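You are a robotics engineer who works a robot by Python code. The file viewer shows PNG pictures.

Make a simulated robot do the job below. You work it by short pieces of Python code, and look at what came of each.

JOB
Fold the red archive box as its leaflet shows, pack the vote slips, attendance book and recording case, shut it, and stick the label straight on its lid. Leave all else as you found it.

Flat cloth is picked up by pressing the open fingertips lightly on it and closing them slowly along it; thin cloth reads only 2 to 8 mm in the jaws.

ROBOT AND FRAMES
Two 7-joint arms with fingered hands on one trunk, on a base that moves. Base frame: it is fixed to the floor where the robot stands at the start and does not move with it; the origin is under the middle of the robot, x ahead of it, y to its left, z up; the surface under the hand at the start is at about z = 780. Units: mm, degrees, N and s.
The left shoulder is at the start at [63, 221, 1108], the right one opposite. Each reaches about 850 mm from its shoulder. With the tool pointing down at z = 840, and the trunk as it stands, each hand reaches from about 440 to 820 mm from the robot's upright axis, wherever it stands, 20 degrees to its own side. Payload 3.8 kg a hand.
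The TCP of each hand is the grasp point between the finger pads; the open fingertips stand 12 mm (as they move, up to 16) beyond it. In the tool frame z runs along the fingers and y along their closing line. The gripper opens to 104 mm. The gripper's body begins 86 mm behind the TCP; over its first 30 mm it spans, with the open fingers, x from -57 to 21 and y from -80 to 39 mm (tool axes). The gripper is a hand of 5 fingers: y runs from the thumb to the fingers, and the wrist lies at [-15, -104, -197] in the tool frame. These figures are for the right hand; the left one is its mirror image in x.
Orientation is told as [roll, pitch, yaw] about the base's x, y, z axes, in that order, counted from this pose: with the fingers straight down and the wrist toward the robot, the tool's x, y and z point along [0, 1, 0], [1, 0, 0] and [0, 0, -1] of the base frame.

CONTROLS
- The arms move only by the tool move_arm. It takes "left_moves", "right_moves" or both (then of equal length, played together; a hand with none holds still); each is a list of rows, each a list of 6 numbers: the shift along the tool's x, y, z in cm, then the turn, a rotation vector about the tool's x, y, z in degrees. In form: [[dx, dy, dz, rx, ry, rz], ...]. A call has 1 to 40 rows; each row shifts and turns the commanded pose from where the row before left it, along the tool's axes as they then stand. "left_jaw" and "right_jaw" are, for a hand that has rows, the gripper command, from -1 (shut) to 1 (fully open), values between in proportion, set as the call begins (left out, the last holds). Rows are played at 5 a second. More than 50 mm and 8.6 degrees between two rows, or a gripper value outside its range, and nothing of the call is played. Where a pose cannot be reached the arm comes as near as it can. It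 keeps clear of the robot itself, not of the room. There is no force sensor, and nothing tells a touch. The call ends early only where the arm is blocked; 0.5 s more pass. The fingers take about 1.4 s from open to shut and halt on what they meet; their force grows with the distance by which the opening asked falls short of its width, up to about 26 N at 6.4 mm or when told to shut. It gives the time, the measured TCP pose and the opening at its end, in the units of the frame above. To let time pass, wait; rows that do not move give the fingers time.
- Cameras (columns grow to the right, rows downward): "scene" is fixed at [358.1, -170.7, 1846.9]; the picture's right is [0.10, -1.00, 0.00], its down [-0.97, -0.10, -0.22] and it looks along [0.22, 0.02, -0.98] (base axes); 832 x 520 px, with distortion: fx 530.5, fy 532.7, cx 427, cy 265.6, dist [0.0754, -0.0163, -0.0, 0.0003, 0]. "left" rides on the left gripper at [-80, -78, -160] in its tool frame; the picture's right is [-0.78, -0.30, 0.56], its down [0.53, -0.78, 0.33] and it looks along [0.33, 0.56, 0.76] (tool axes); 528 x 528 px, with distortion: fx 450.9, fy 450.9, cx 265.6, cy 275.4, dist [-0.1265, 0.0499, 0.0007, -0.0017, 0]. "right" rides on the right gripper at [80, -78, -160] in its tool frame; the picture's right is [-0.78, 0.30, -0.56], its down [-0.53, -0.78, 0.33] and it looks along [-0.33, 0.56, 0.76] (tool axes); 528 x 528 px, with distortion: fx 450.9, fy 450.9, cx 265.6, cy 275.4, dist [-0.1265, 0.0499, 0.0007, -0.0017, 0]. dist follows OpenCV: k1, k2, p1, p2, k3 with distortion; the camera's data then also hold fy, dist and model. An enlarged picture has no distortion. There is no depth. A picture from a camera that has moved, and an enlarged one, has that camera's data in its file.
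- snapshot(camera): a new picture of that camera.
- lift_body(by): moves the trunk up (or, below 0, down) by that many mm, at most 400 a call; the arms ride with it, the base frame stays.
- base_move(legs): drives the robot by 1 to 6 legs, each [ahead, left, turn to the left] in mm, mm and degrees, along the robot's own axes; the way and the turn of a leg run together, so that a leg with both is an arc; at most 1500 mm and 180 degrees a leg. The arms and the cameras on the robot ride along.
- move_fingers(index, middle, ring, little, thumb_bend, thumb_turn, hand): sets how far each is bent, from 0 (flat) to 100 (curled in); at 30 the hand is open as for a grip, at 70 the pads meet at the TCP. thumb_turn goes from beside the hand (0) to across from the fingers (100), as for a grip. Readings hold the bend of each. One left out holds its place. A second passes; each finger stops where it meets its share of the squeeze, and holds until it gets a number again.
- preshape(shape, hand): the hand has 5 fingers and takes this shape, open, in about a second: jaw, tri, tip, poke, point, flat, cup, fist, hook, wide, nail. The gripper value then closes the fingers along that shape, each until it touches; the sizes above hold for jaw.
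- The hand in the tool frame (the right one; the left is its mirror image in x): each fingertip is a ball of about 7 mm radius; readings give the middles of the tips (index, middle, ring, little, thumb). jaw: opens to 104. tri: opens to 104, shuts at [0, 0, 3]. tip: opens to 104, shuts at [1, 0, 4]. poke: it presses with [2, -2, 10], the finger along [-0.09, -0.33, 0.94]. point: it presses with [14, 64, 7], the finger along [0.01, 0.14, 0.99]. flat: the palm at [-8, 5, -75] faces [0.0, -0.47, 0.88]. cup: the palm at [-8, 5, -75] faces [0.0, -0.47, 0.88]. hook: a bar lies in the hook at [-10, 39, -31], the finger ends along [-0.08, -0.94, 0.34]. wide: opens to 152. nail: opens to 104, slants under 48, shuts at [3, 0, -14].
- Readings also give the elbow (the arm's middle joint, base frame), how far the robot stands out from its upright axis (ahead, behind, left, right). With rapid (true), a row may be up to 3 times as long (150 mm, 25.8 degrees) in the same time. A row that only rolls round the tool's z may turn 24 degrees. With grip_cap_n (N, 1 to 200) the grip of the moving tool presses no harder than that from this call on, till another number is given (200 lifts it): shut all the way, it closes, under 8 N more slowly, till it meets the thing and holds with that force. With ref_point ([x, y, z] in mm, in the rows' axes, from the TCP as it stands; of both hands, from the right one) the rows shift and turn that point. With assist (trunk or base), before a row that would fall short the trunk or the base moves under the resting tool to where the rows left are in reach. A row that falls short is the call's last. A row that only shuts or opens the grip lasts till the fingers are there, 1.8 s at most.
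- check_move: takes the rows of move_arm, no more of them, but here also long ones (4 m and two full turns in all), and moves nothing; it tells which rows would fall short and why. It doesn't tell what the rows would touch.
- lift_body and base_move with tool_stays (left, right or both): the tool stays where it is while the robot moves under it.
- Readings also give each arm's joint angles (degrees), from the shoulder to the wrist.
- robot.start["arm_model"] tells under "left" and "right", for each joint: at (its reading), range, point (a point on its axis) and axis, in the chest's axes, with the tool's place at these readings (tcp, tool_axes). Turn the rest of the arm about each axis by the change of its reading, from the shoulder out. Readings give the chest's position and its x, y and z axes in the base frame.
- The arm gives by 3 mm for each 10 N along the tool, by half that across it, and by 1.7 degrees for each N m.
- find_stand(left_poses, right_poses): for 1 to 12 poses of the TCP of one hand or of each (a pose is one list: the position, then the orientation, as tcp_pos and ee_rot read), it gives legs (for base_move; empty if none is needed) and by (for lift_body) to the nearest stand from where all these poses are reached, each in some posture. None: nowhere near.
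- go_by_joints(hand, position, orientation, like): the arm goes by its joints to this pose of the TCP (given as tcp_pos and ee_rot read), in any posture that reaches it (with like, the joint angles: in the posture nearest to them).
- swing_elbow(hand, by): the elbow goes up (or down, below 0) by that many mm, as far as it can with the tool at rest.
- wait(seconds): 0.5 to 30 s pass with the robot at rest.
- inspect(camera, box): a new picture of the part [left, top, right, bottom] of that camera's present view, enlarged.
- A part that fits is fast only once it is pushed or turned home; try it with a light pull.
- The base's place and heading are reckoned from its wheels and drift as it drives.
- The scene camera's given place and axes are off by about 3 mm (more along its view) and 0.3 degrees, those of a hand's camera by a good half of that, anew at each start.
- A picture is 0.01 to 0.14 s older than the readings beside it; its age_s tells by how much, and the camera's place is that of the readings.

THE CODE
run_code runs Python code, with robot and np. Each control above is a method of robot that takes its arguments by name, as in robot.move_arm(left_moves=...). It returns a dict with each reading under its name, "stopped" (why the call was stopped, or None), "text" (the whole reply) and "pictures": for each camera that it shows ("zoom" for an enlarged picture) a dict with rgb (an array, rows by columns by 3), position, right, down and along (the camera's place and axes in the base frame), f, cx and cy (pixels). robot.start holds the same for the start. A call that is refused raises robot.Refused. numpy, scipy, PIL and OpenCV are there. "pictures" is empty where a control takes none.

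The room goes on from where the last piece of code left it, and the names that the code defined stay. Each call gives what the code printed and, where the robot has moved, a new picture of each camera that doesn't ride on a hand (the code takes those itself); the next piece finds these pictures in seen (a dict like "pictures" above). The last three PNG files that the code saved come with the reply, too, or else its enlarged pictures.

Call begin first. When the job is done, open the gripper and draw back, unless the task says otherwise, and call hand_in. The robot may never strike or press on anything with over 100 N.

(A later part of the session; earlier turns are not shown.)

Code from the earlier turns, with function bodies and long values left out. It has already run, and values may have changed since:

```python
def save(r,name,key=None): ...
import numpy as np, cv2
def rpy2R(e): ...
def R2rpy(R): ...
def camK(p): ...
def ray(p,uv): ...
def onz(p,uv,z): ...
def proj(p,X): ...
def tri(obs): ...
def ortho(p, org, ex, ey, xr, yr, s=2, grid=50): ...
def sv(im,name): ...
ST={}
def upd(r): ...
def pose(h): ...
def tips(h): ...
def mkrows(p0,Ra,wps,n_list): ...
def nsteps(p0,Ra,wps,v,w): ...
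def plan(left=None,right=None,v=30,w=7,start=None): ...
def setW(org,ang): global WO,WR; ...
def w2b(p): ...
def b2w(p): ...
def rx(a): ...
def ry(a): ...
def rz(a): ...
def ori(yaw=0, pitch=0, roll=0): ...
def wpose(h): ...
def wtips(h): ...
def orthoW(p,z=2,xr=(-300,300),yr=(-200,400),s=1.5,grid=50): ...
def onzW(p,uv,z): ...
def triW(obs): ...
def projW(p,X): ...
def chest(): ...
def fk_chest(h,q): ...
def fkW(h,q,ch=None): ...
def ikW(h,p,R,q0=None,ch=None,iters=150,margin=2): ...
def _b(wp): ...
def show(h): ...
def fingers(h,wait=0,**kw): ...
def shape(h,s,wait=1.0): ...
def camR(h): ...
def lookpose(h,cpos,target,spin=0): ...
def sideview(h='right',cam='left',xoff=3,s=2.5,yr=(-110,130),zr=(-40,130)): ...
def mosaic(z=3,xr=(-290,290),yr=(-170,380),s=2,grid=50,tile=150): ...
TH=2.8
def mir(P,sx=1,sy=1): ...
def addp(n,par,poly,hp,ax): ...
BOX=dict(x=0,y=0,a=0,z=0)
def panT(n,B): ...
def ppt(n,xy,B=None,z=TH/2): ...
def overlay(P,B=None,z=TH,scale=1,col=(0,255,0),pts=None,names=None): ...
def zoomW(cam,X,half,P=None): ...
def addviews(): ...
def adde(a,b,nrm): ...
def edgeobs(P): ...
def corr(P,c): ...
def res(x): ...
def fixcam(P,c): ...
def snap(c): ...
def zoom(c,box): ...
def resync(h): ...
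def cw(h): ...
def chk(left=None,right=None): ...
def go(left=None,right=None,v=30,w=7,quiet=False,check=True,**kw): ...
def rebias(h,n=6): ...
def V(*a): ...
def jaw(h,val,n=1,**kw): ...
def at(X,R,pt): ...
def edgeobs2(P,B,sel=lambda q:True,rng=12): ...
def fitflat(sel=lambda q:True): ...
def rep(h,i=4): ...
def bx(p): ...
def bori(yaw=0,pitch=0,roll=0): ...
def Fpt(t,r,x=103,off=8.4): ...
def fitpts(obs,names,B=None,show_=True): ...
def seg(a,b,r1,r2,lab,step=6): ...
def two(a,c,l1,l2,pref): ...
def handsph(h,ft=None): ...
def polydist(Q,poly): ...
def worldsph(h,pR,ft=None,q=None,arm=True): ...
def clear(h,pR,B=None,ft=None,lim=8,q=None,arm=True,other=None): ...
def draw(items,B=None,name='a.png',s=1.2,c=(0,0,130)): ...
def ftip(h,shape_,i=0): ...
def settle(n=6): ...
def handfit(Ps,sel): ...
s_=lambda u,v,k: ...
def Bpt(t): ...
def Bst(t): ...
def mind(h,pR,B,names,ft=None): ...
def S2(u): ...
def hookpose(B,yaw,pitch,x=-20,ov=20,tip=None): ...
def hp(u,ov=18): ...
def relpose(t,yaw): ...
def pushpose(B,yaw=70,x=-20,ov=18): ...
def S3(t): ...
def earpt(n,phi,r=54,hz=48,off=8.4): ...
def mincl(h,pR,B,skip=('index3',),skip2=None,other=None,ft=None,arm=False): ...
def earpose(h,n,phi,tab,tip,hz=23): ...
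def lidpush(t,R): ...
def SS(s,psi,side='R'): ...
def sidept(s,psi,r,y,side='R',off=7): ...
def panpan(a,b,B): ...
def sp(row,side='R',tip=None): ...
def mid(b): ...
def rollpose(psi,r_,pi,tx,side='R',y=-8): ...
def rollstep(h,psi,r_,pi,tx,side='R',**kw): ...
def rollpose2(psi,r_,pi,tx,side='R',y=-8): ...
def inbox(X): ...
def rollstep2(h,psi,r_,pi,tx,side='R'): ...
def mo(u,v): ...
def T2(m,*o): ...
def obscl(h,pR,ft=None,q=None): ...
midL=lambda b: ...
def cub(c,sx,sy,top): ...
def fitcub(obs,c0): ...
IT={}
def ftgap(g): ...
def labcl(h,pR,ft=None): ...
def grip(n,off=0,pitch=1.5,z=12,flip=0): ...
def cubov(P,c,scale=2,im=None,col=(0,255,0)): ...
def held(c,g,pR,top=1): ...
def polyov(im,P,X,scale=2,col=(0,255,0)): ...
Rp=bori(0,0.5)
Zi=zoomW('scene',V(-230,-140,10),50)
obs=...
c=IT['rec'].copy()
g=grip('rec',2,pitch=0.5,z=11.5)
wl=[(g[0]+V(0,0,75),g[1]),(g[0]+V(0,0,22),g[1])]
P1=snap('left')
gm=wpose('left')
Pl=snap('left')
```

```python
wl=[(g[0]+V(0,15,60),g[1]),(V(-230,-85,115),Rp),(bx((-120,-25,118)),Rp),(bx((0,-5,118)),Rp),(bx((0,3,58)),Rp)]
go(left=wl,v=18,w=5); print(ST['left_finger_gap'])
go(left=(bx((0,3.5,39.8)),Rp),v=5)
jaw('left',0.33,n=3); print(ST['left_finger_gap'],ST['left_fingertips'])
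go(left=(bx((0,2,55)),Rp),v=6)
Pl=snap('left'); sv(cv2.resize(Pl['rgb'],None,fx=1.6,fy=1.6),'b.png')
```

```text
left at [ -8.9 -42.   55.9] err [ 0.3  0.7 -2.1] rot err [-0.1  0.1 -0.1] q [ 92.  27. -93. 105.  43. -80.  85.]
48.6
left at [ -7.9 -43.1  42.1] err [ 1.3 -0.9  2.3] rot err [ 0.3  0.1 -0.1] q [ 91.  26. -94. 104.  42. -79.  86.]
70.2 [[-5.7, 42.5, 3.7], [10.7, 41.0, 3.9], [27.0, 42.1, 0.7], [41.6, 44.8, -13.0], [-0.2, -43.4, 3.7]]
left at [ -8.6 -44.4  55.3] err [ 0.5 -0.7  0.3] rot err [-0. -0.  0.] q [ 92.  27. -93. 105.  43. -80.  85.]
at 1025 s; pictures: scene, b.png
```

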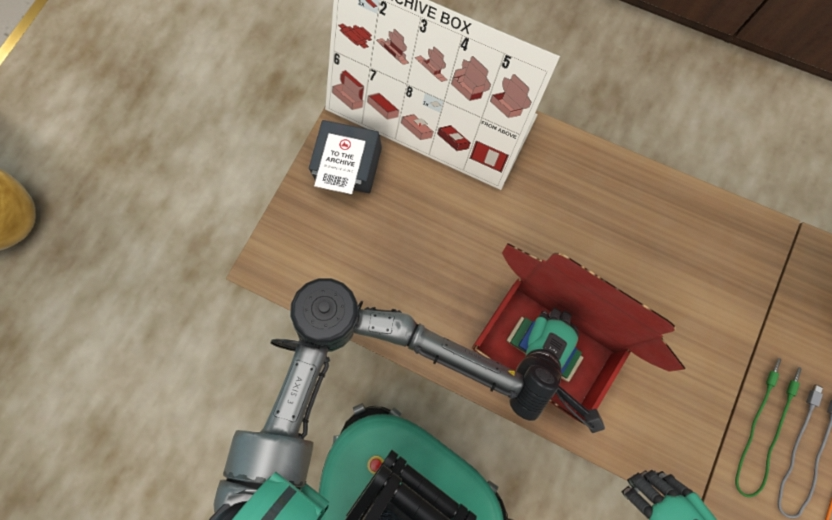

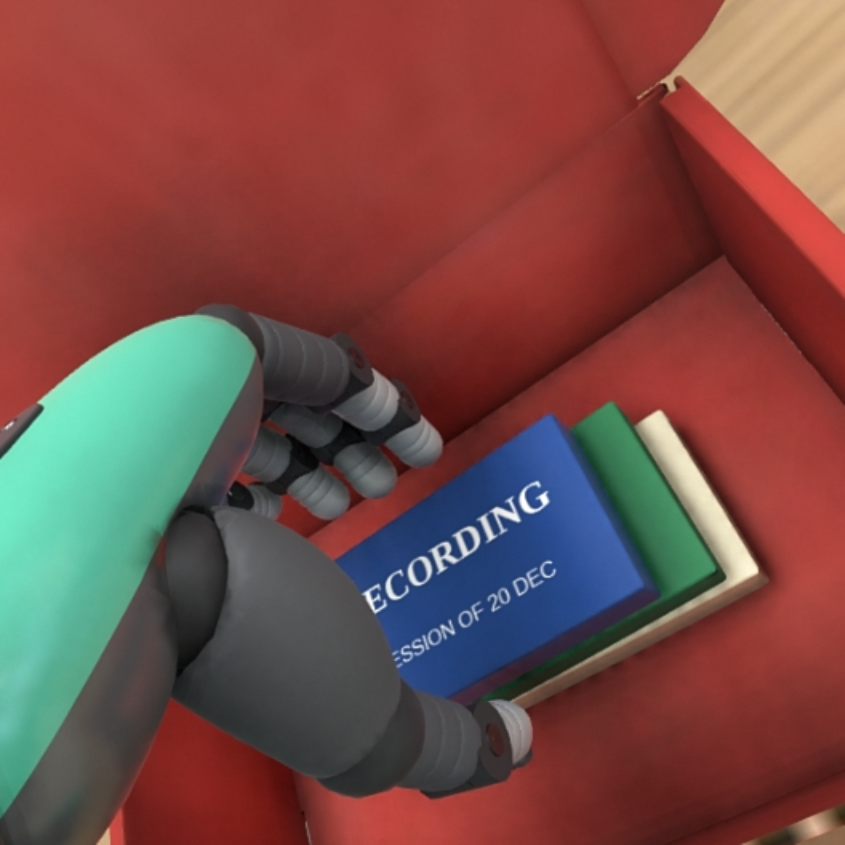

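```python
go(left=[(bx((0,-8,118)),Rp),(bx((-120,-40,135)),bori(-10,0)),(V(-250,-100,200),ori(-25,0))],v=25,grip_cap_n=200)
shape('left','poke'); print(ST['left_bend'],ST['left_fingertips']); pk=list(ST['left_bend'])
shape('left','point'); print(ST['left_bend'],ST['left_fingertips'])
fingers('left',thumb_bend=pk[4],thumb_turn=pk[5]); fingers('left',thumb_bend=pk[4],thumb_turn=pk[5]); print(ST['left_bend'],ST['left_fingertips'])
Z=zoomW('scene',V(-10,-30,60),125); sv(overlay(Z,scale=1.5),'a.png')
sv(snap('left'),'b.png')
```

```text
left at [-249.1  -99.1  199.1] err [ 0.9  0.9 -0.9] rot err [ 0.3 -0.  -0.1] q [ 99.  81. -76. 125.  84. -65.  21.]
[71.0, 93.0, 95.0, 96.0, 100.0, 100.0] [[-1.1, 0.1, 3.9], [8.7, -4.0, -47.0], [24.7, -7.4, -54.7], [37.4, -7.8, -62.5], [-5.9, -3.1, -41.3]]
[29.0, 100.0, 100.0, 100.0, 98.0, 87.0] [[-12.9, 59.5, 3.3], [10.7, -7.4, -56.2], [24.8, -11.4, -61.5], [37.5, -9.6, -67.4], [-18.5, 30.2, -27.4]]
[28.0, 100.0, 100.0, 100.0, 100.0, 92.0] [[-11.2, 60.9, 1.5], [10.7, -7.4, -56.2], [24.8, -11.4, -61.5], [37.5, -9.6, -67.4], [-11.5, 32.7, -29.8]]
at 1036 s; pictures: scene, a.png, b.png
```

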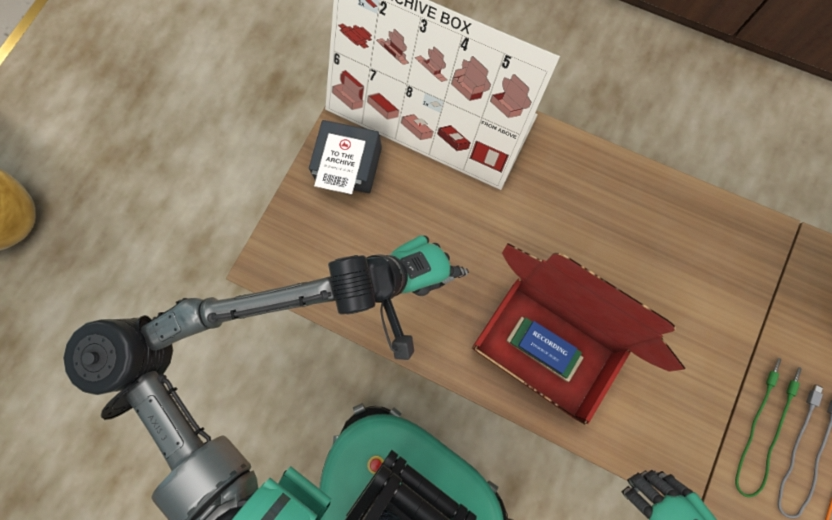

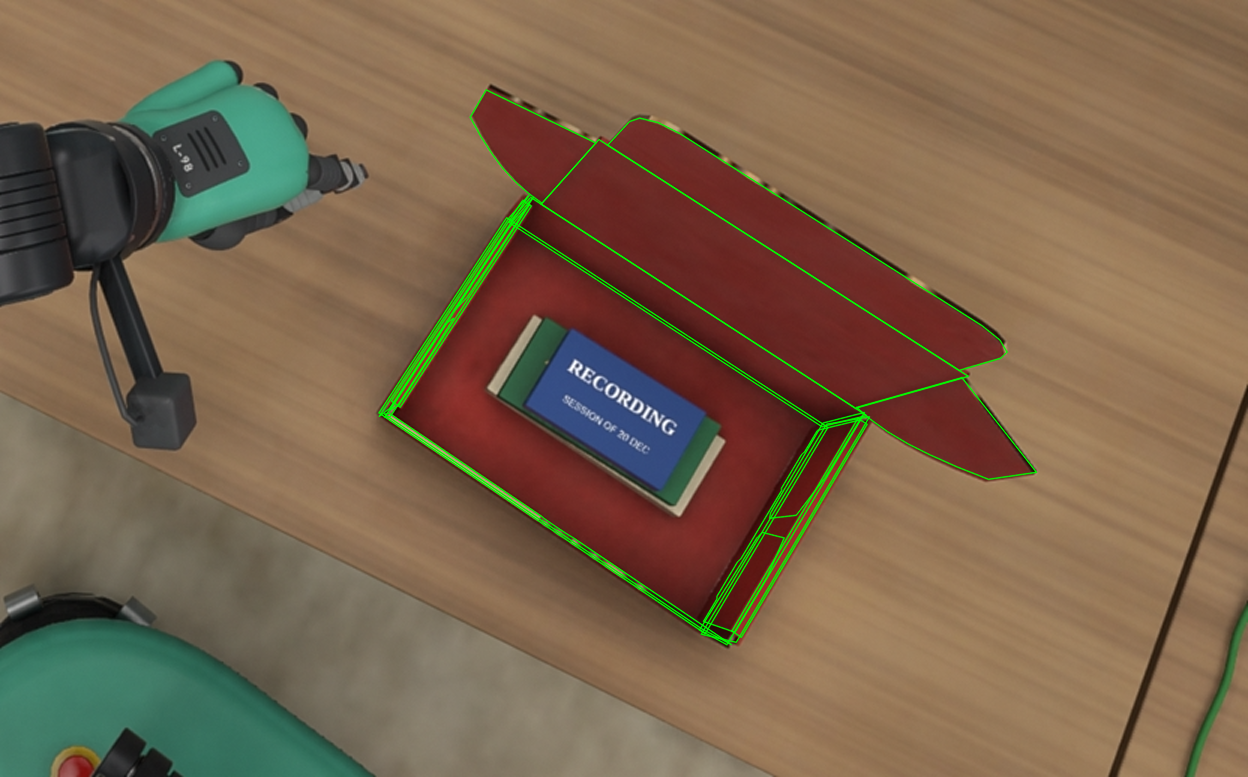

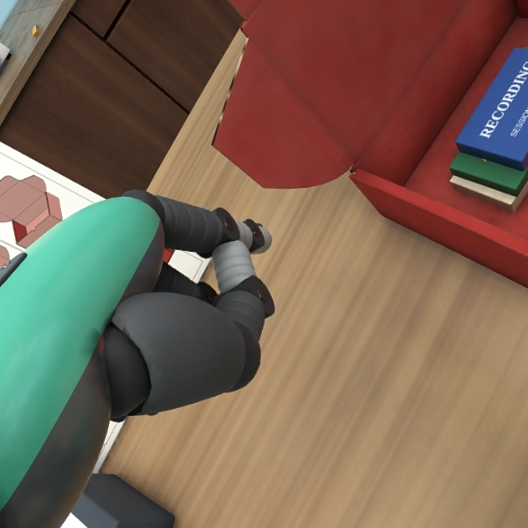

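```python
def holdT(h,x0=40,roll=20,up=0,s=320):
    sx=1 if h=='right' else -1
    lean=BOX['B']+BOX['lid']+BOX.get('T',0)-90
    R=bori(0,lean,-roll*sx)
    return at(ppt('T',(-sx*x0,s+up)),R,V(0,0,3))
def dustpose(h,th,r=52,s=251,yaw=None,pitch=-6,off=7,tip=None,up=0):
    sx=1 if h=='right' else -1; n='D'+('R' if sx>0 else 'L')
    X=ppt(n,(sx*(108.8+r),s),{**BOX,n:th},-off)+V(0,0,up)
    return at(X,bori(sx*(25 if yaw is None else yaw),pitch),V(*ST[h+'_fingertips'][0]) if tip is None else tip)
hT=holdT('right'); print(hT[0],clear('right',hT,ft=ftgap(30),lim=10), chk(None,[holdT('right',up=70),hT]))
oth=worldsph('right',hT,ftgap(3))
for th in (-15,0,20,45,70,90,105,122):
    pR=dustpose('left',th); print(th,np.round(pR[0]),clear('left',pR,{**BOX,'DL':max(th,0)},lim=14,other=oth),labcl('left',pR)['leaf'])
draw([('left',dustpose('left',122),None),('right',hT,ftgap(3))],{**BOX,'DL':122},c=(0,-100,280))
```

```text
[-50.3  39.8 248.5]   q[101, 22, -74, 83, 68, -73, 66] every row is in reach
-15 [-203.    4.  184.] DL/index2:6 DL/thumb3:6 DL/index3:8 DL/index1:12  q[100, 55, -79, 98, 80, -71, 21] (121, 'palm')
0 [-207.   -9.  184.] DL/index2:-6 DL/index3:-5 DL/index1:12 DL/thumb3:14  q[100, 57, -79, 102, 80, -71, 22] (133, 'palm')
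20 [-206.  -28.  185.] DL/index2:-5 DL/index3:-4 DL/index1:13 DL/thumb3:13  q[100, 60, -78, 106, 80, -72, 24] (151, 'palm')
45 [-196.  -48.  186.] DL/index2:-3 DL/index3:-3 DL/thumb3:13  q[100, 61, -78, 111, 80, -73, 27] (173, 'palm')
70 [-179.  -63.  187.] DL/index2:-1 DL/index3:-1  q[100, 61, -78, 115, 79, -74, 32] (191, 'palm')
90 [-161.  -69.  187.] DL/index3:0 DL/index2:1  q[100, 59, -78, 116, 78, -74, 35] (202, 'palm')
105 [-148.  -69.  187.] DL/index3:0 DL/index2:2  q[101, 57, -79, 116, 77, -75, 37] (207, 'palm')
122 [-133.  -64.  187.] DL/index3:0 DL/index2:3  q[101, 54, -79, 114, 76, -75, 38] (210, 'palm')
at 1036 s; pictures: scene, a.png
```

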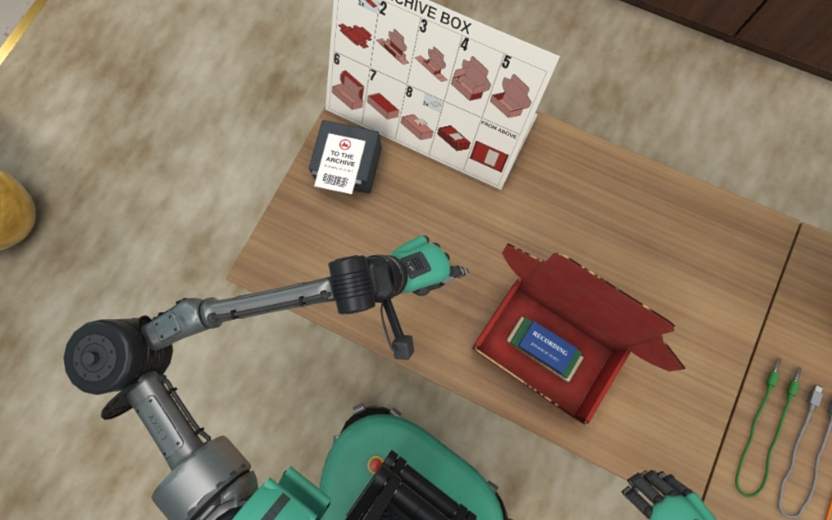

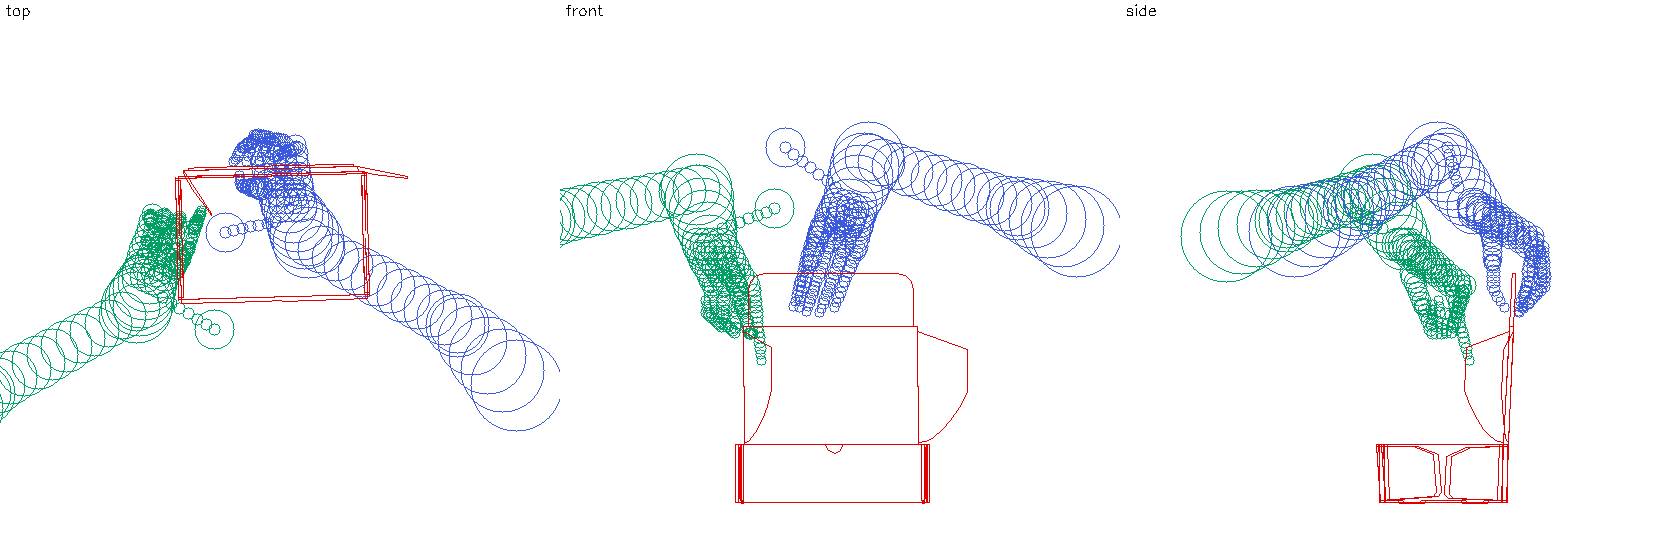

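```python
print(ST['right_shape'])
wr=[(V(130,-100,290),ori(35,0,-10)),holdT('right',up=75)]
for w_ in wr: print(clear('right',w_,ft=ftgap(40),lim=20,other=worldsph('left',cw('left'))))
go(right=wr,v=28,right_jaw=-0.15)
Pr=snap('right')
go(right=holdT('right'),v=14)
Pr2=snap('right')
sv(np.hstack([overlay(Pr,scale=1.4,names=['T','lid','DL','DR']),overlay(Pr2,scale=1.4,names=['T','lid','DL','DR'])]),'b.png'); print(inbox(wtips('right')),inbox(ppt('T',(-40,320))))
```

```text
jaw
  q[99, 61, -61, 114, 96, -77, 23]
  q[110, 19, -72, 75, 74, -78, 62]
right at [-52.5  43.1 321.9] err [-2.1 -0.2 -1.5] rot err [-0.  -0.4  0.1] q [111.  19. -74.  75.  76. -78.  62.]
right at [-53.7  38.7 248.6] err [-3.3 -1.1  0.1] rot err [ 0.1 -0.3  0.1] q [104.  22. -78.  83.  70. -72.  67.]
[[-49.9 114.7 245.8]
 [-34.3 113.9 239.8]
 [-17.9 115.6 236.3]
 [  1.3 118.3 243.9]
 [-42.1  55.9 247.3]] [-40.   86.4 245.7]
at 1042 s; pictures: scene, b.png
```

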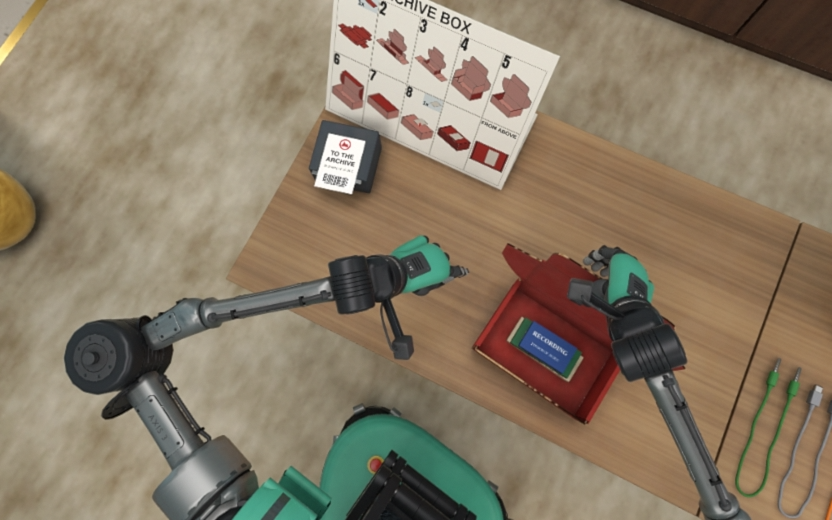

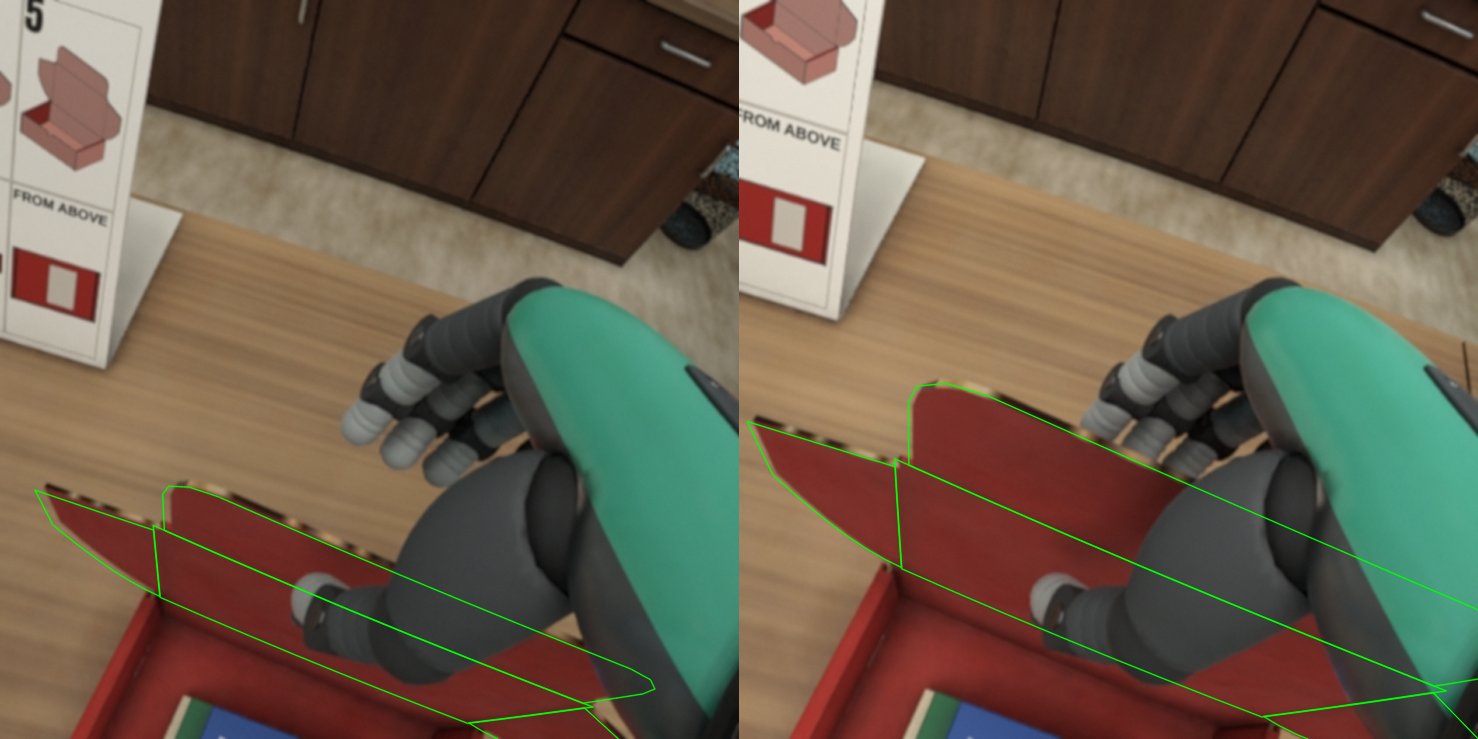

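```python
jaw('right',-1,n=4); print(ST['right_finger_gap'],ST['right_fingertips'])
oth=worldsph('right',cw('right'))
tipL=V(*ST['left_fingertips'][0])
dp=lambda th,**k: dustpose('left',th,**{'r':48,'s':252,'pitch':-14,'tip':tipL,**k})
wl=[dp(-25,r=105,up=20),dp(-25,r=55),dp(-12)]
p0_,R0_=cw('left')
for w_ in wl: print(np.round(w_[0]),clear('left',w_,lim=14,other=oth),labcl('left',w_)['leaf'])
go(left=wl,v=20)
Z=zoomW('scene',V(-60,0,120),110); sv(overlay(Z,scale=1.5),'a.png')
sv(np.hstack([overlay(snap(h),scale=1.4,names=['T','lid','DL','DR']) for h in('left','right')]),'b.png')
```

```text
0.0 [[4.4, 3.1, 4.1], [-13.4, 1.3, 2.9], [-26.6, 2.0, 0.7], [-44.1, 1.8, -12.3], [0.3, -8.9, 2.2]]
[-247.   35.  211.]   q[104, 47, -78, 79, 86, -82, 8] (78, 'palm')
[-201.   15.  192.] DL/thumb3:10 DL/thumb2:14  q[103, 47, -79, 87, 84, -80, 17] (102, 'palm')
[-199.    2.  193.] DL/index2:5 DL/index3:7 DL/thumb3:8 DL/index1:14  q[103, 48, -79, 91, 84, -81, 19] (115, 'palm')
left at [-199.7    2.7  190.4] err [-0.3  0.5 -2.6] rot err [ 0.2  0.2 -0.3] q [105.  49. -83.  91.  85. -78.  19.]
at 1048 s; pictures: scene, a.png, b.png
```

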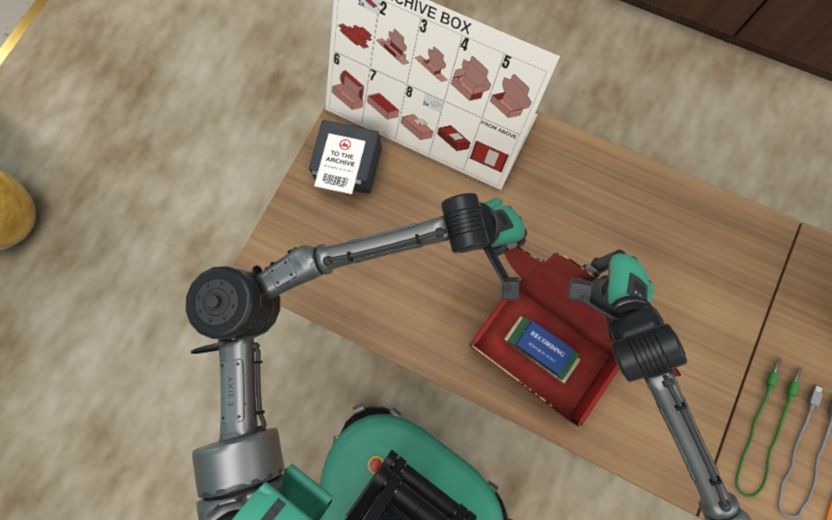

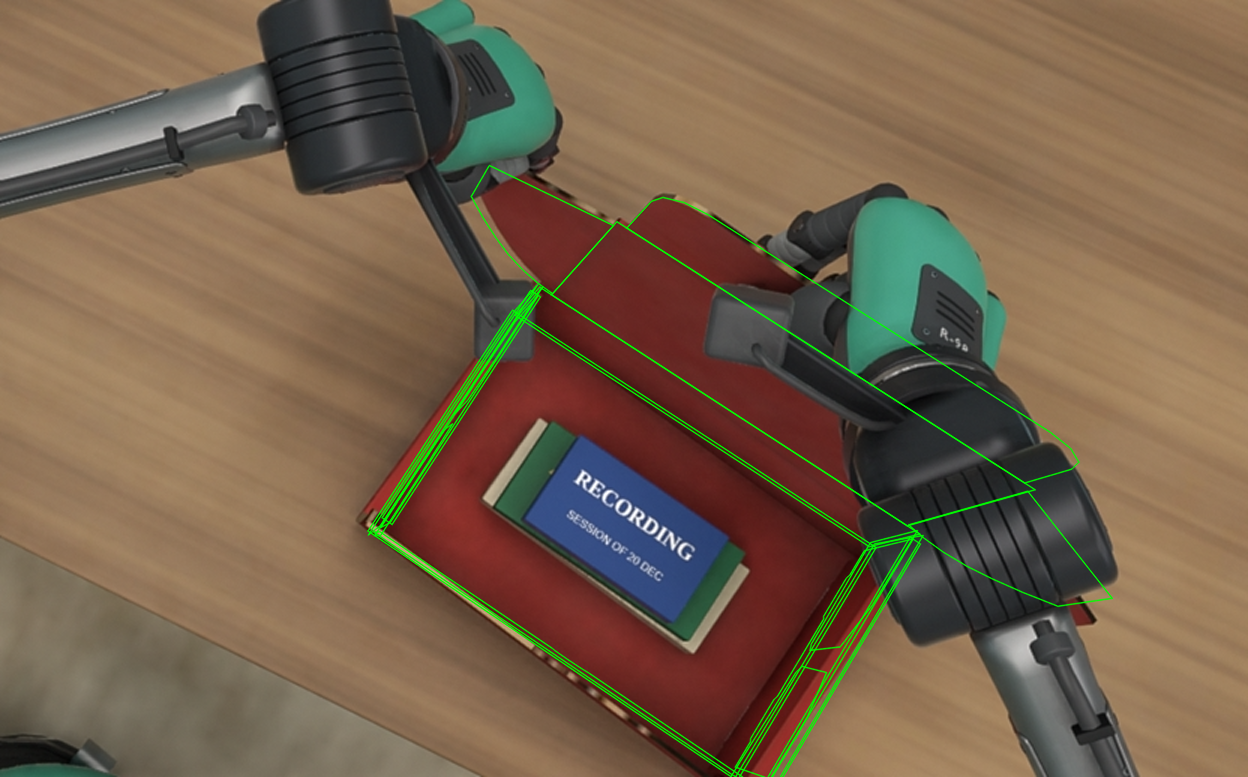

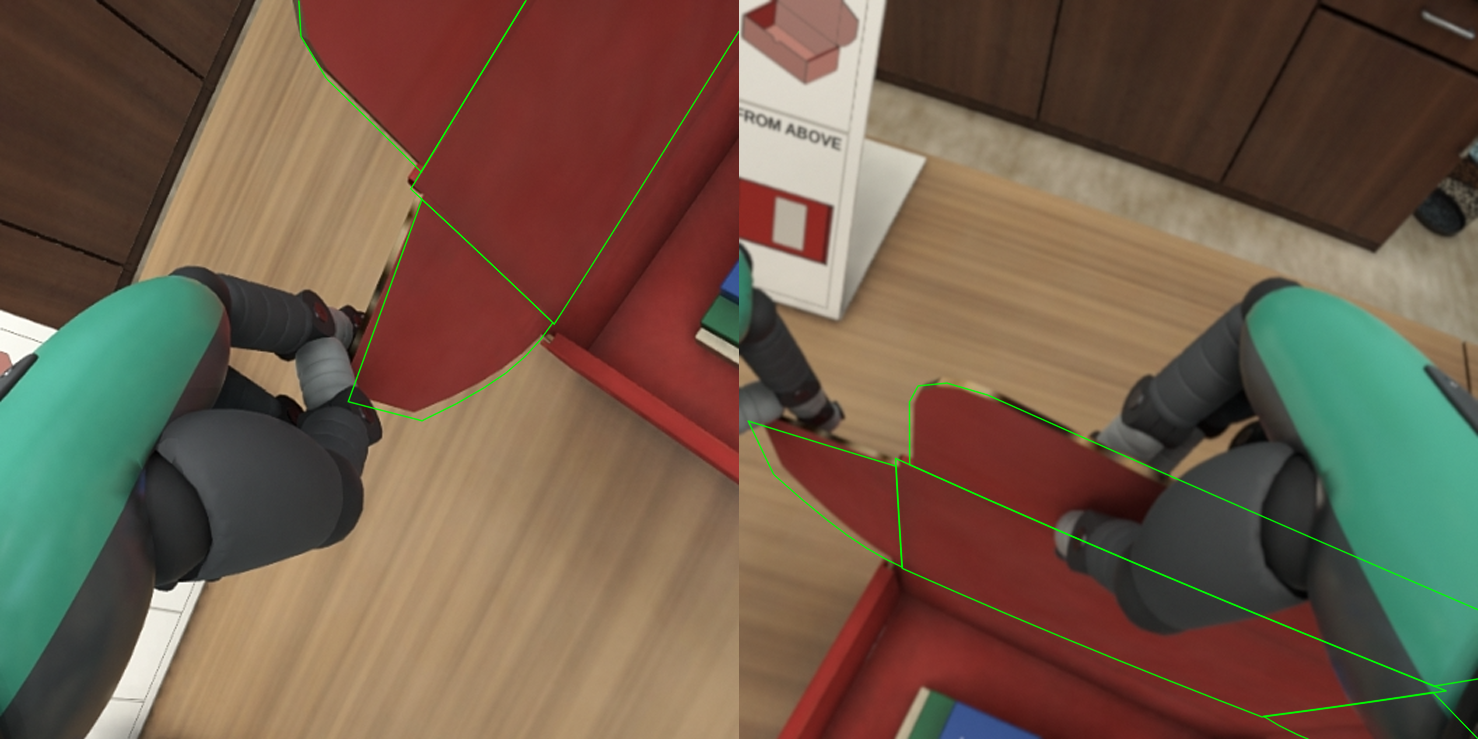

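```python
go(left=[dp(t) for t in (0,15,30,45,58,70)],v=6)
Bt={**BOX,'DL':70}
Z=zoomW('scene',V(-60,0,120),110); sv(overlay(Z,Bt,scale=1.5),'a.png')
sv(np.hstack([overlay(snap(h),Bt,scale=1.4,names=['T','lid','DL','DR']) for h in('left','right')]),'b.png'); print(ST['right_fingertips'],ST['left_fingertips'][0])
```

```text
left at [-177.3  -58.8  195.9] err [-0.4 -1.2  0. ] rot err [0.3 0.1 0.1] q [108.  55. -84. 107.  86. -80.  29.]
[[6.5, 2.3, 3.4], [-11.1, 2.1, 3.1], [-27.9, 0.8, -0.8], [-43.9, 2.3, -11.9], [-0.2, -10.2, 2.8]] [-12.0, 61.5, 2.0]
at 1051 s; pictures: scene, a.png, b.png
```

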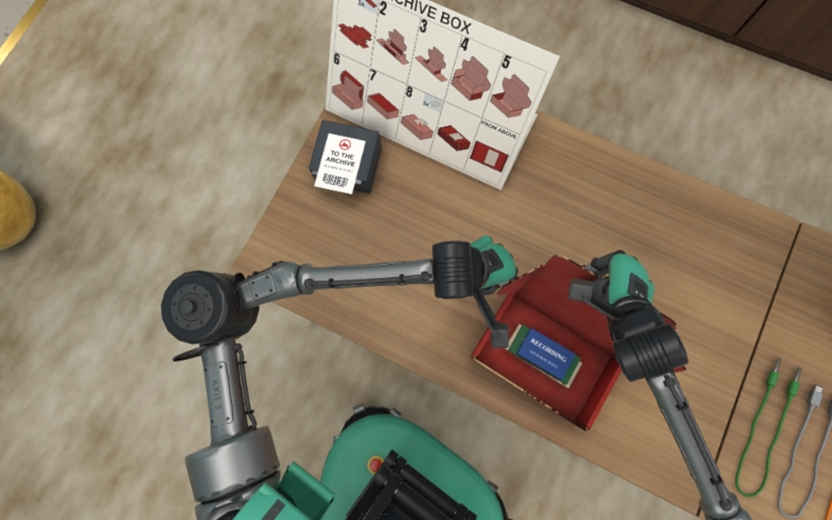

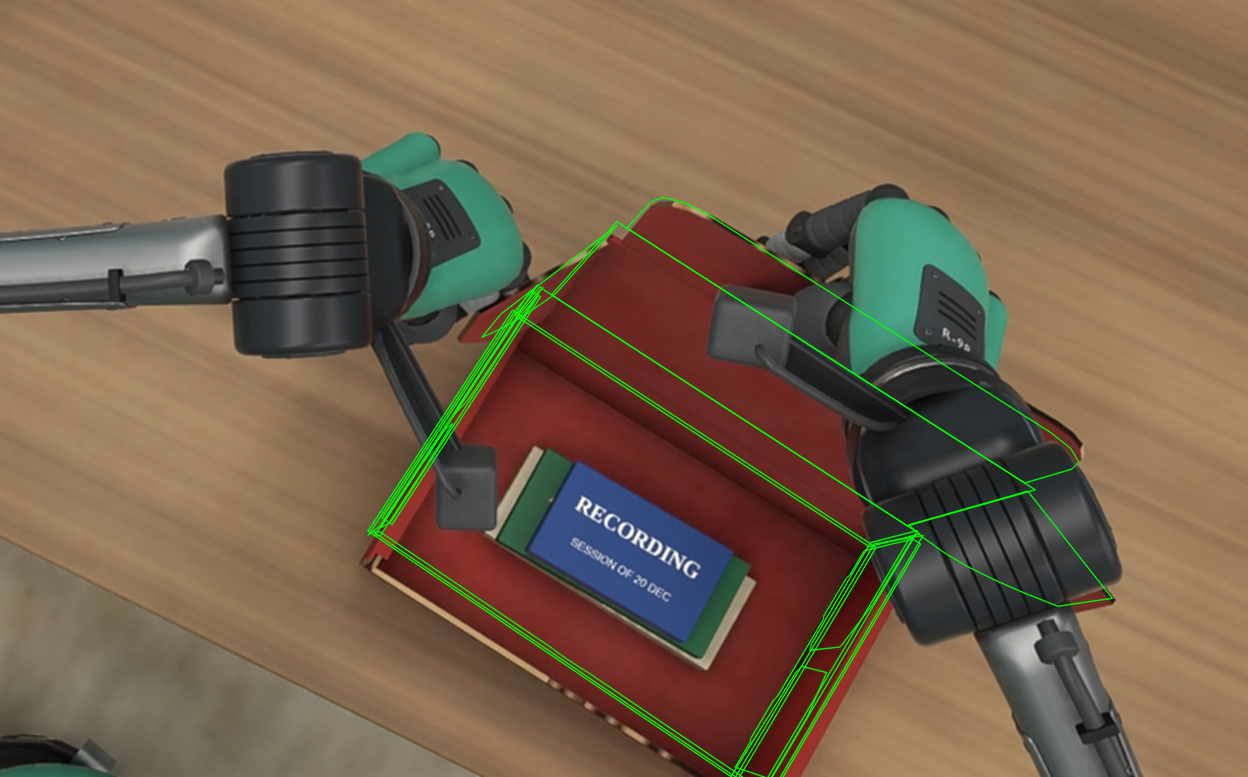

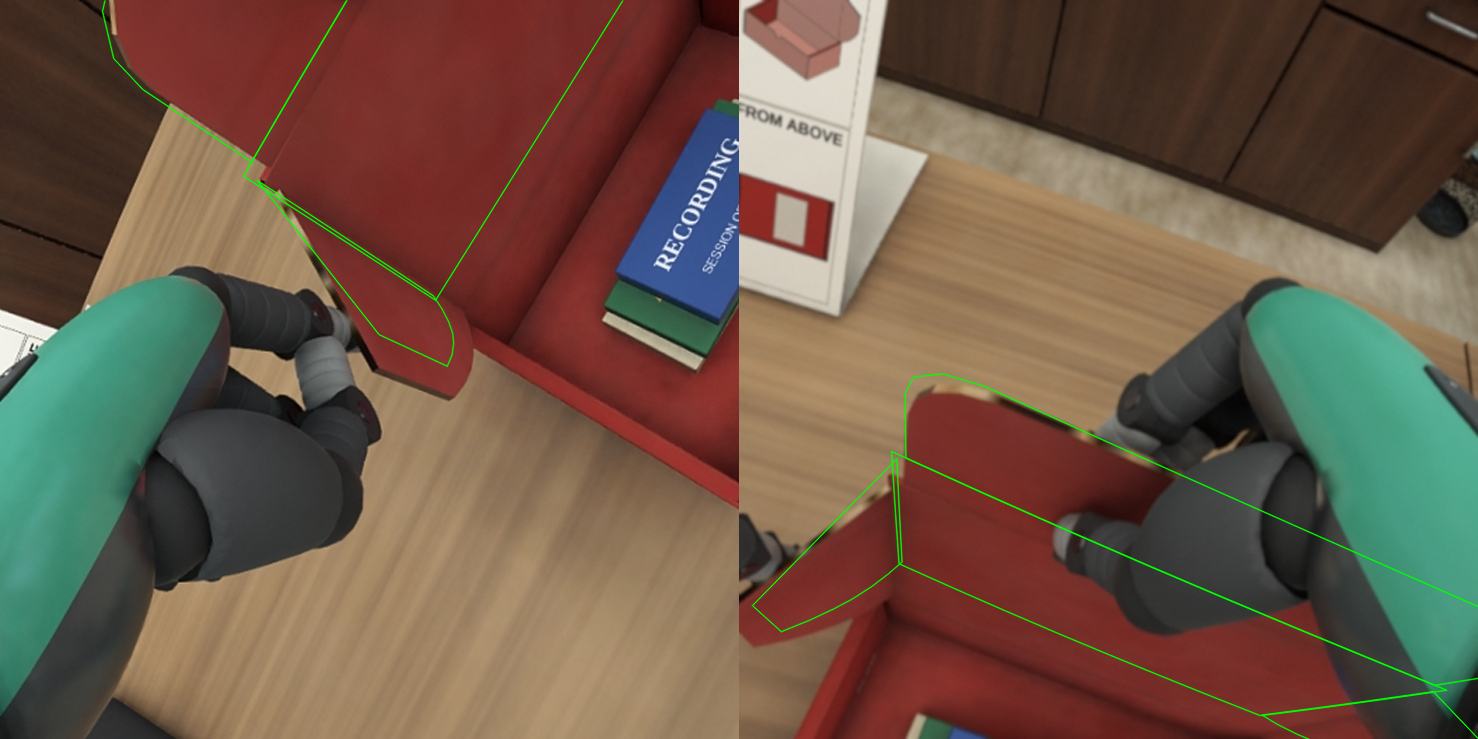

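```python
Pl=snap('left');Pr=snap('right')
obs=[(Z,s_(373,570,1.5),'F',(-116.3,-148.3),TH/2),(Z,s_(612,236,1.5),'lid',(-108.8,296.3),TH/2),(Z,s_(459,342,1.5),'DL',(-172,213.5),TH/2),(Z,s_(1114,600,1.5),'DR',(172,267),TH/2),(Z,s_(551,683,1.5),'F',(-11,-148.3),TH/2),
(Pl,s_(262,181,1.4),'lid',(-108.8,296.3),TH/2),(Pl,s_(376,369,1.4),'DL',(-172,267),TH/2),(Pl,s_(450,399,1.4),'DL',(-172,213.5),TH/2),(Pl,s_(279,192,1.4),'DL',(-108.8,289.5),TH/2),(Pr,s_(893-739,472,1.4),'lid',(-108.8,296.3),TH/2),(Pr,s_(880-739,608,1.4),'B',(-116.3,148.3),TH/2)]
o=fitpts(obs,['x','y','a','B','lid','DL'],{**BOX,'DL':60}); Bt={**BOX,**o}
sv(overlay(Z,Bt,scale=1.5),'a.png')
sv(np.hstack([overlay(P_,Bt,scale=1.4,names=['T','lid','DL','DR','SL']) for P_ in(Pl,Pr)]),'b.png')
def inpan(n,X,B=None):
    R,t=panT(n,BOX if B is None else B); return (np.array(X)-t)@R
print(inpan('DL',wtips('left')[0],Bt))
```

```text
{'x': -2.6, 'y': -58.7, 'a': 3.5, 'B': 94.2, 'lid': -13.6, 'DL': 57.2} res mm [ 0.8  0.6  0.7  0.7 -1.7  1.1  2.3  1.5  0.1 -0.3  0.6 -1.2 -2.2 -1.5  0.9 -0.2 -0.2 -1.8 -1.2  0.5 -5.6 -3.3]
[-148.5  250.2   -6.4]
at 1051 s; pictures: a.png, b.png
```

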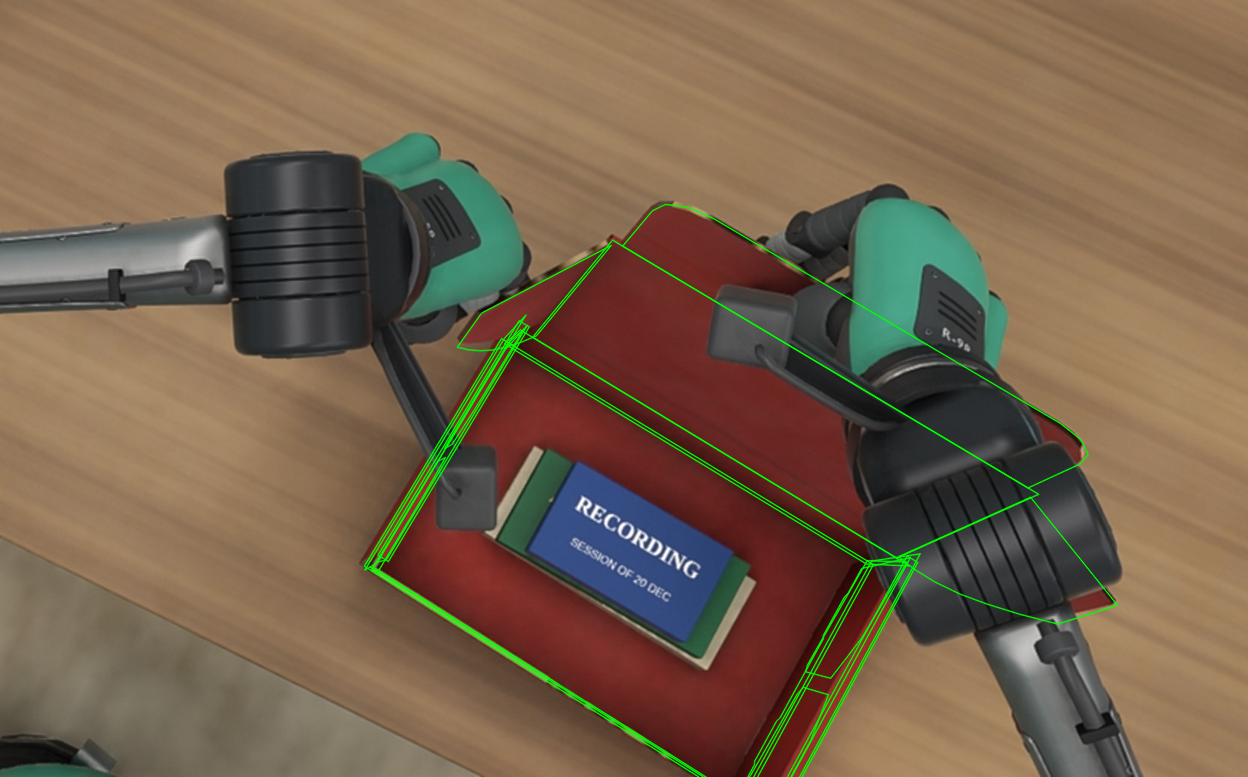

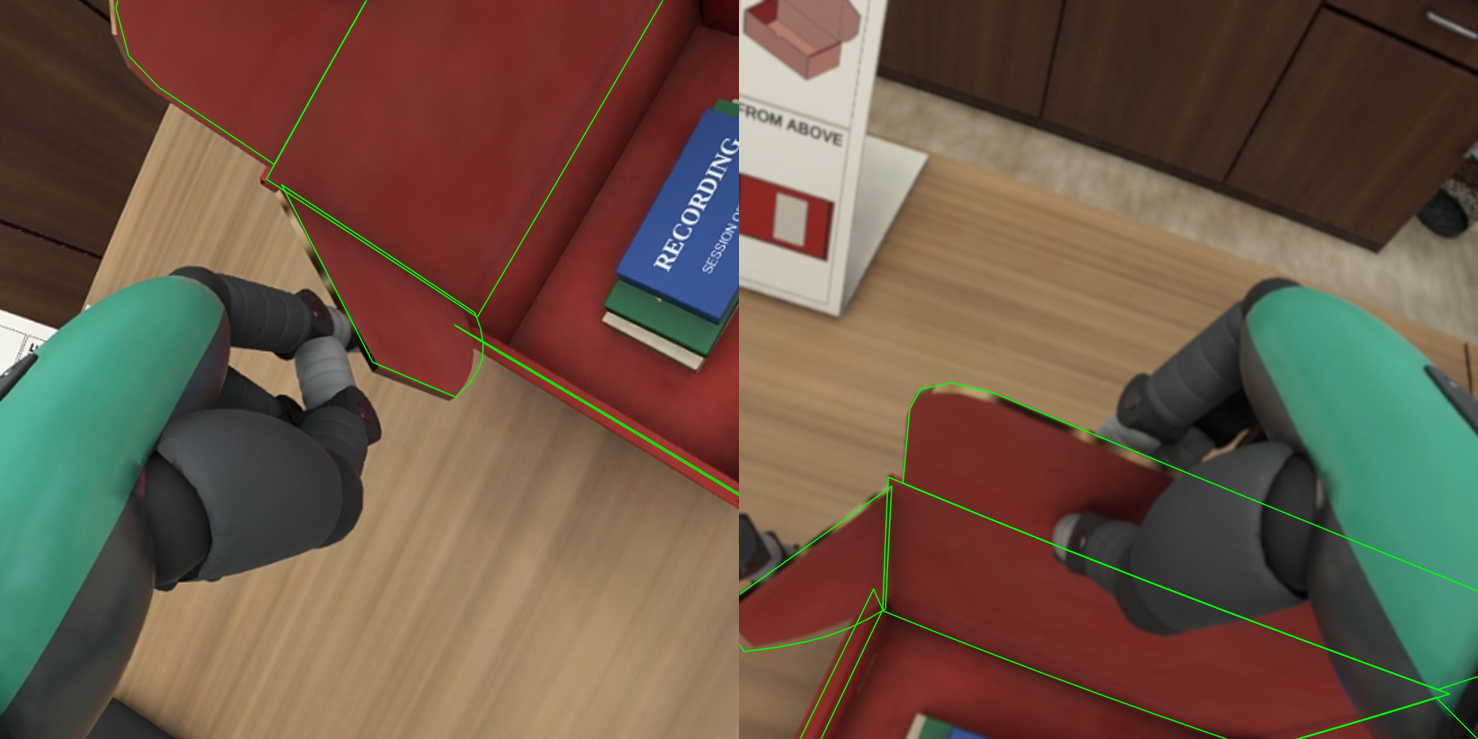

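```python
Rfix=cw('left')[1]
BOX.update(x=-3.5,y=-58.5,a=3.5,B=92,lid=-10.5)
def dpL(th,r=46,s=251,off=6.5): return at(ppt('DL',(-(108.8+r),s),{**BOX,'DL':th},-off),Rfix,tipL)
print(cw('left')[0],dpL(57,40)[0])
go(left=[dpL(68,43),dpL(80,46),dpL(90),dpL(100)],v=6)
Bt={**BOX,'DL':100}
Z=zoomW('scene',V(-60,0,120),110); sv(overlay(Z,Bt,scale=1.5),'a.png'); Pl=snap('left');Pr=snap('right')
sv(np.hstack([overlay(P_,Bt,scale=1.4,names=['T','lid','DL','DR','SL']) for P_ in(Pl,Pr)]),'b.png')
```

```text
[-176.9  -57.6  195.9] [-177.8  -57.2  196.2]
left at [-148.1  -71.5  198.2] err [ 0.   1.1 -0.6] rot err [0.2 0.2 0.1] q [108.  52. -83. 110.  85. -81.  35.]
at 1053 s; pictures: scene, a.png, b.png
```

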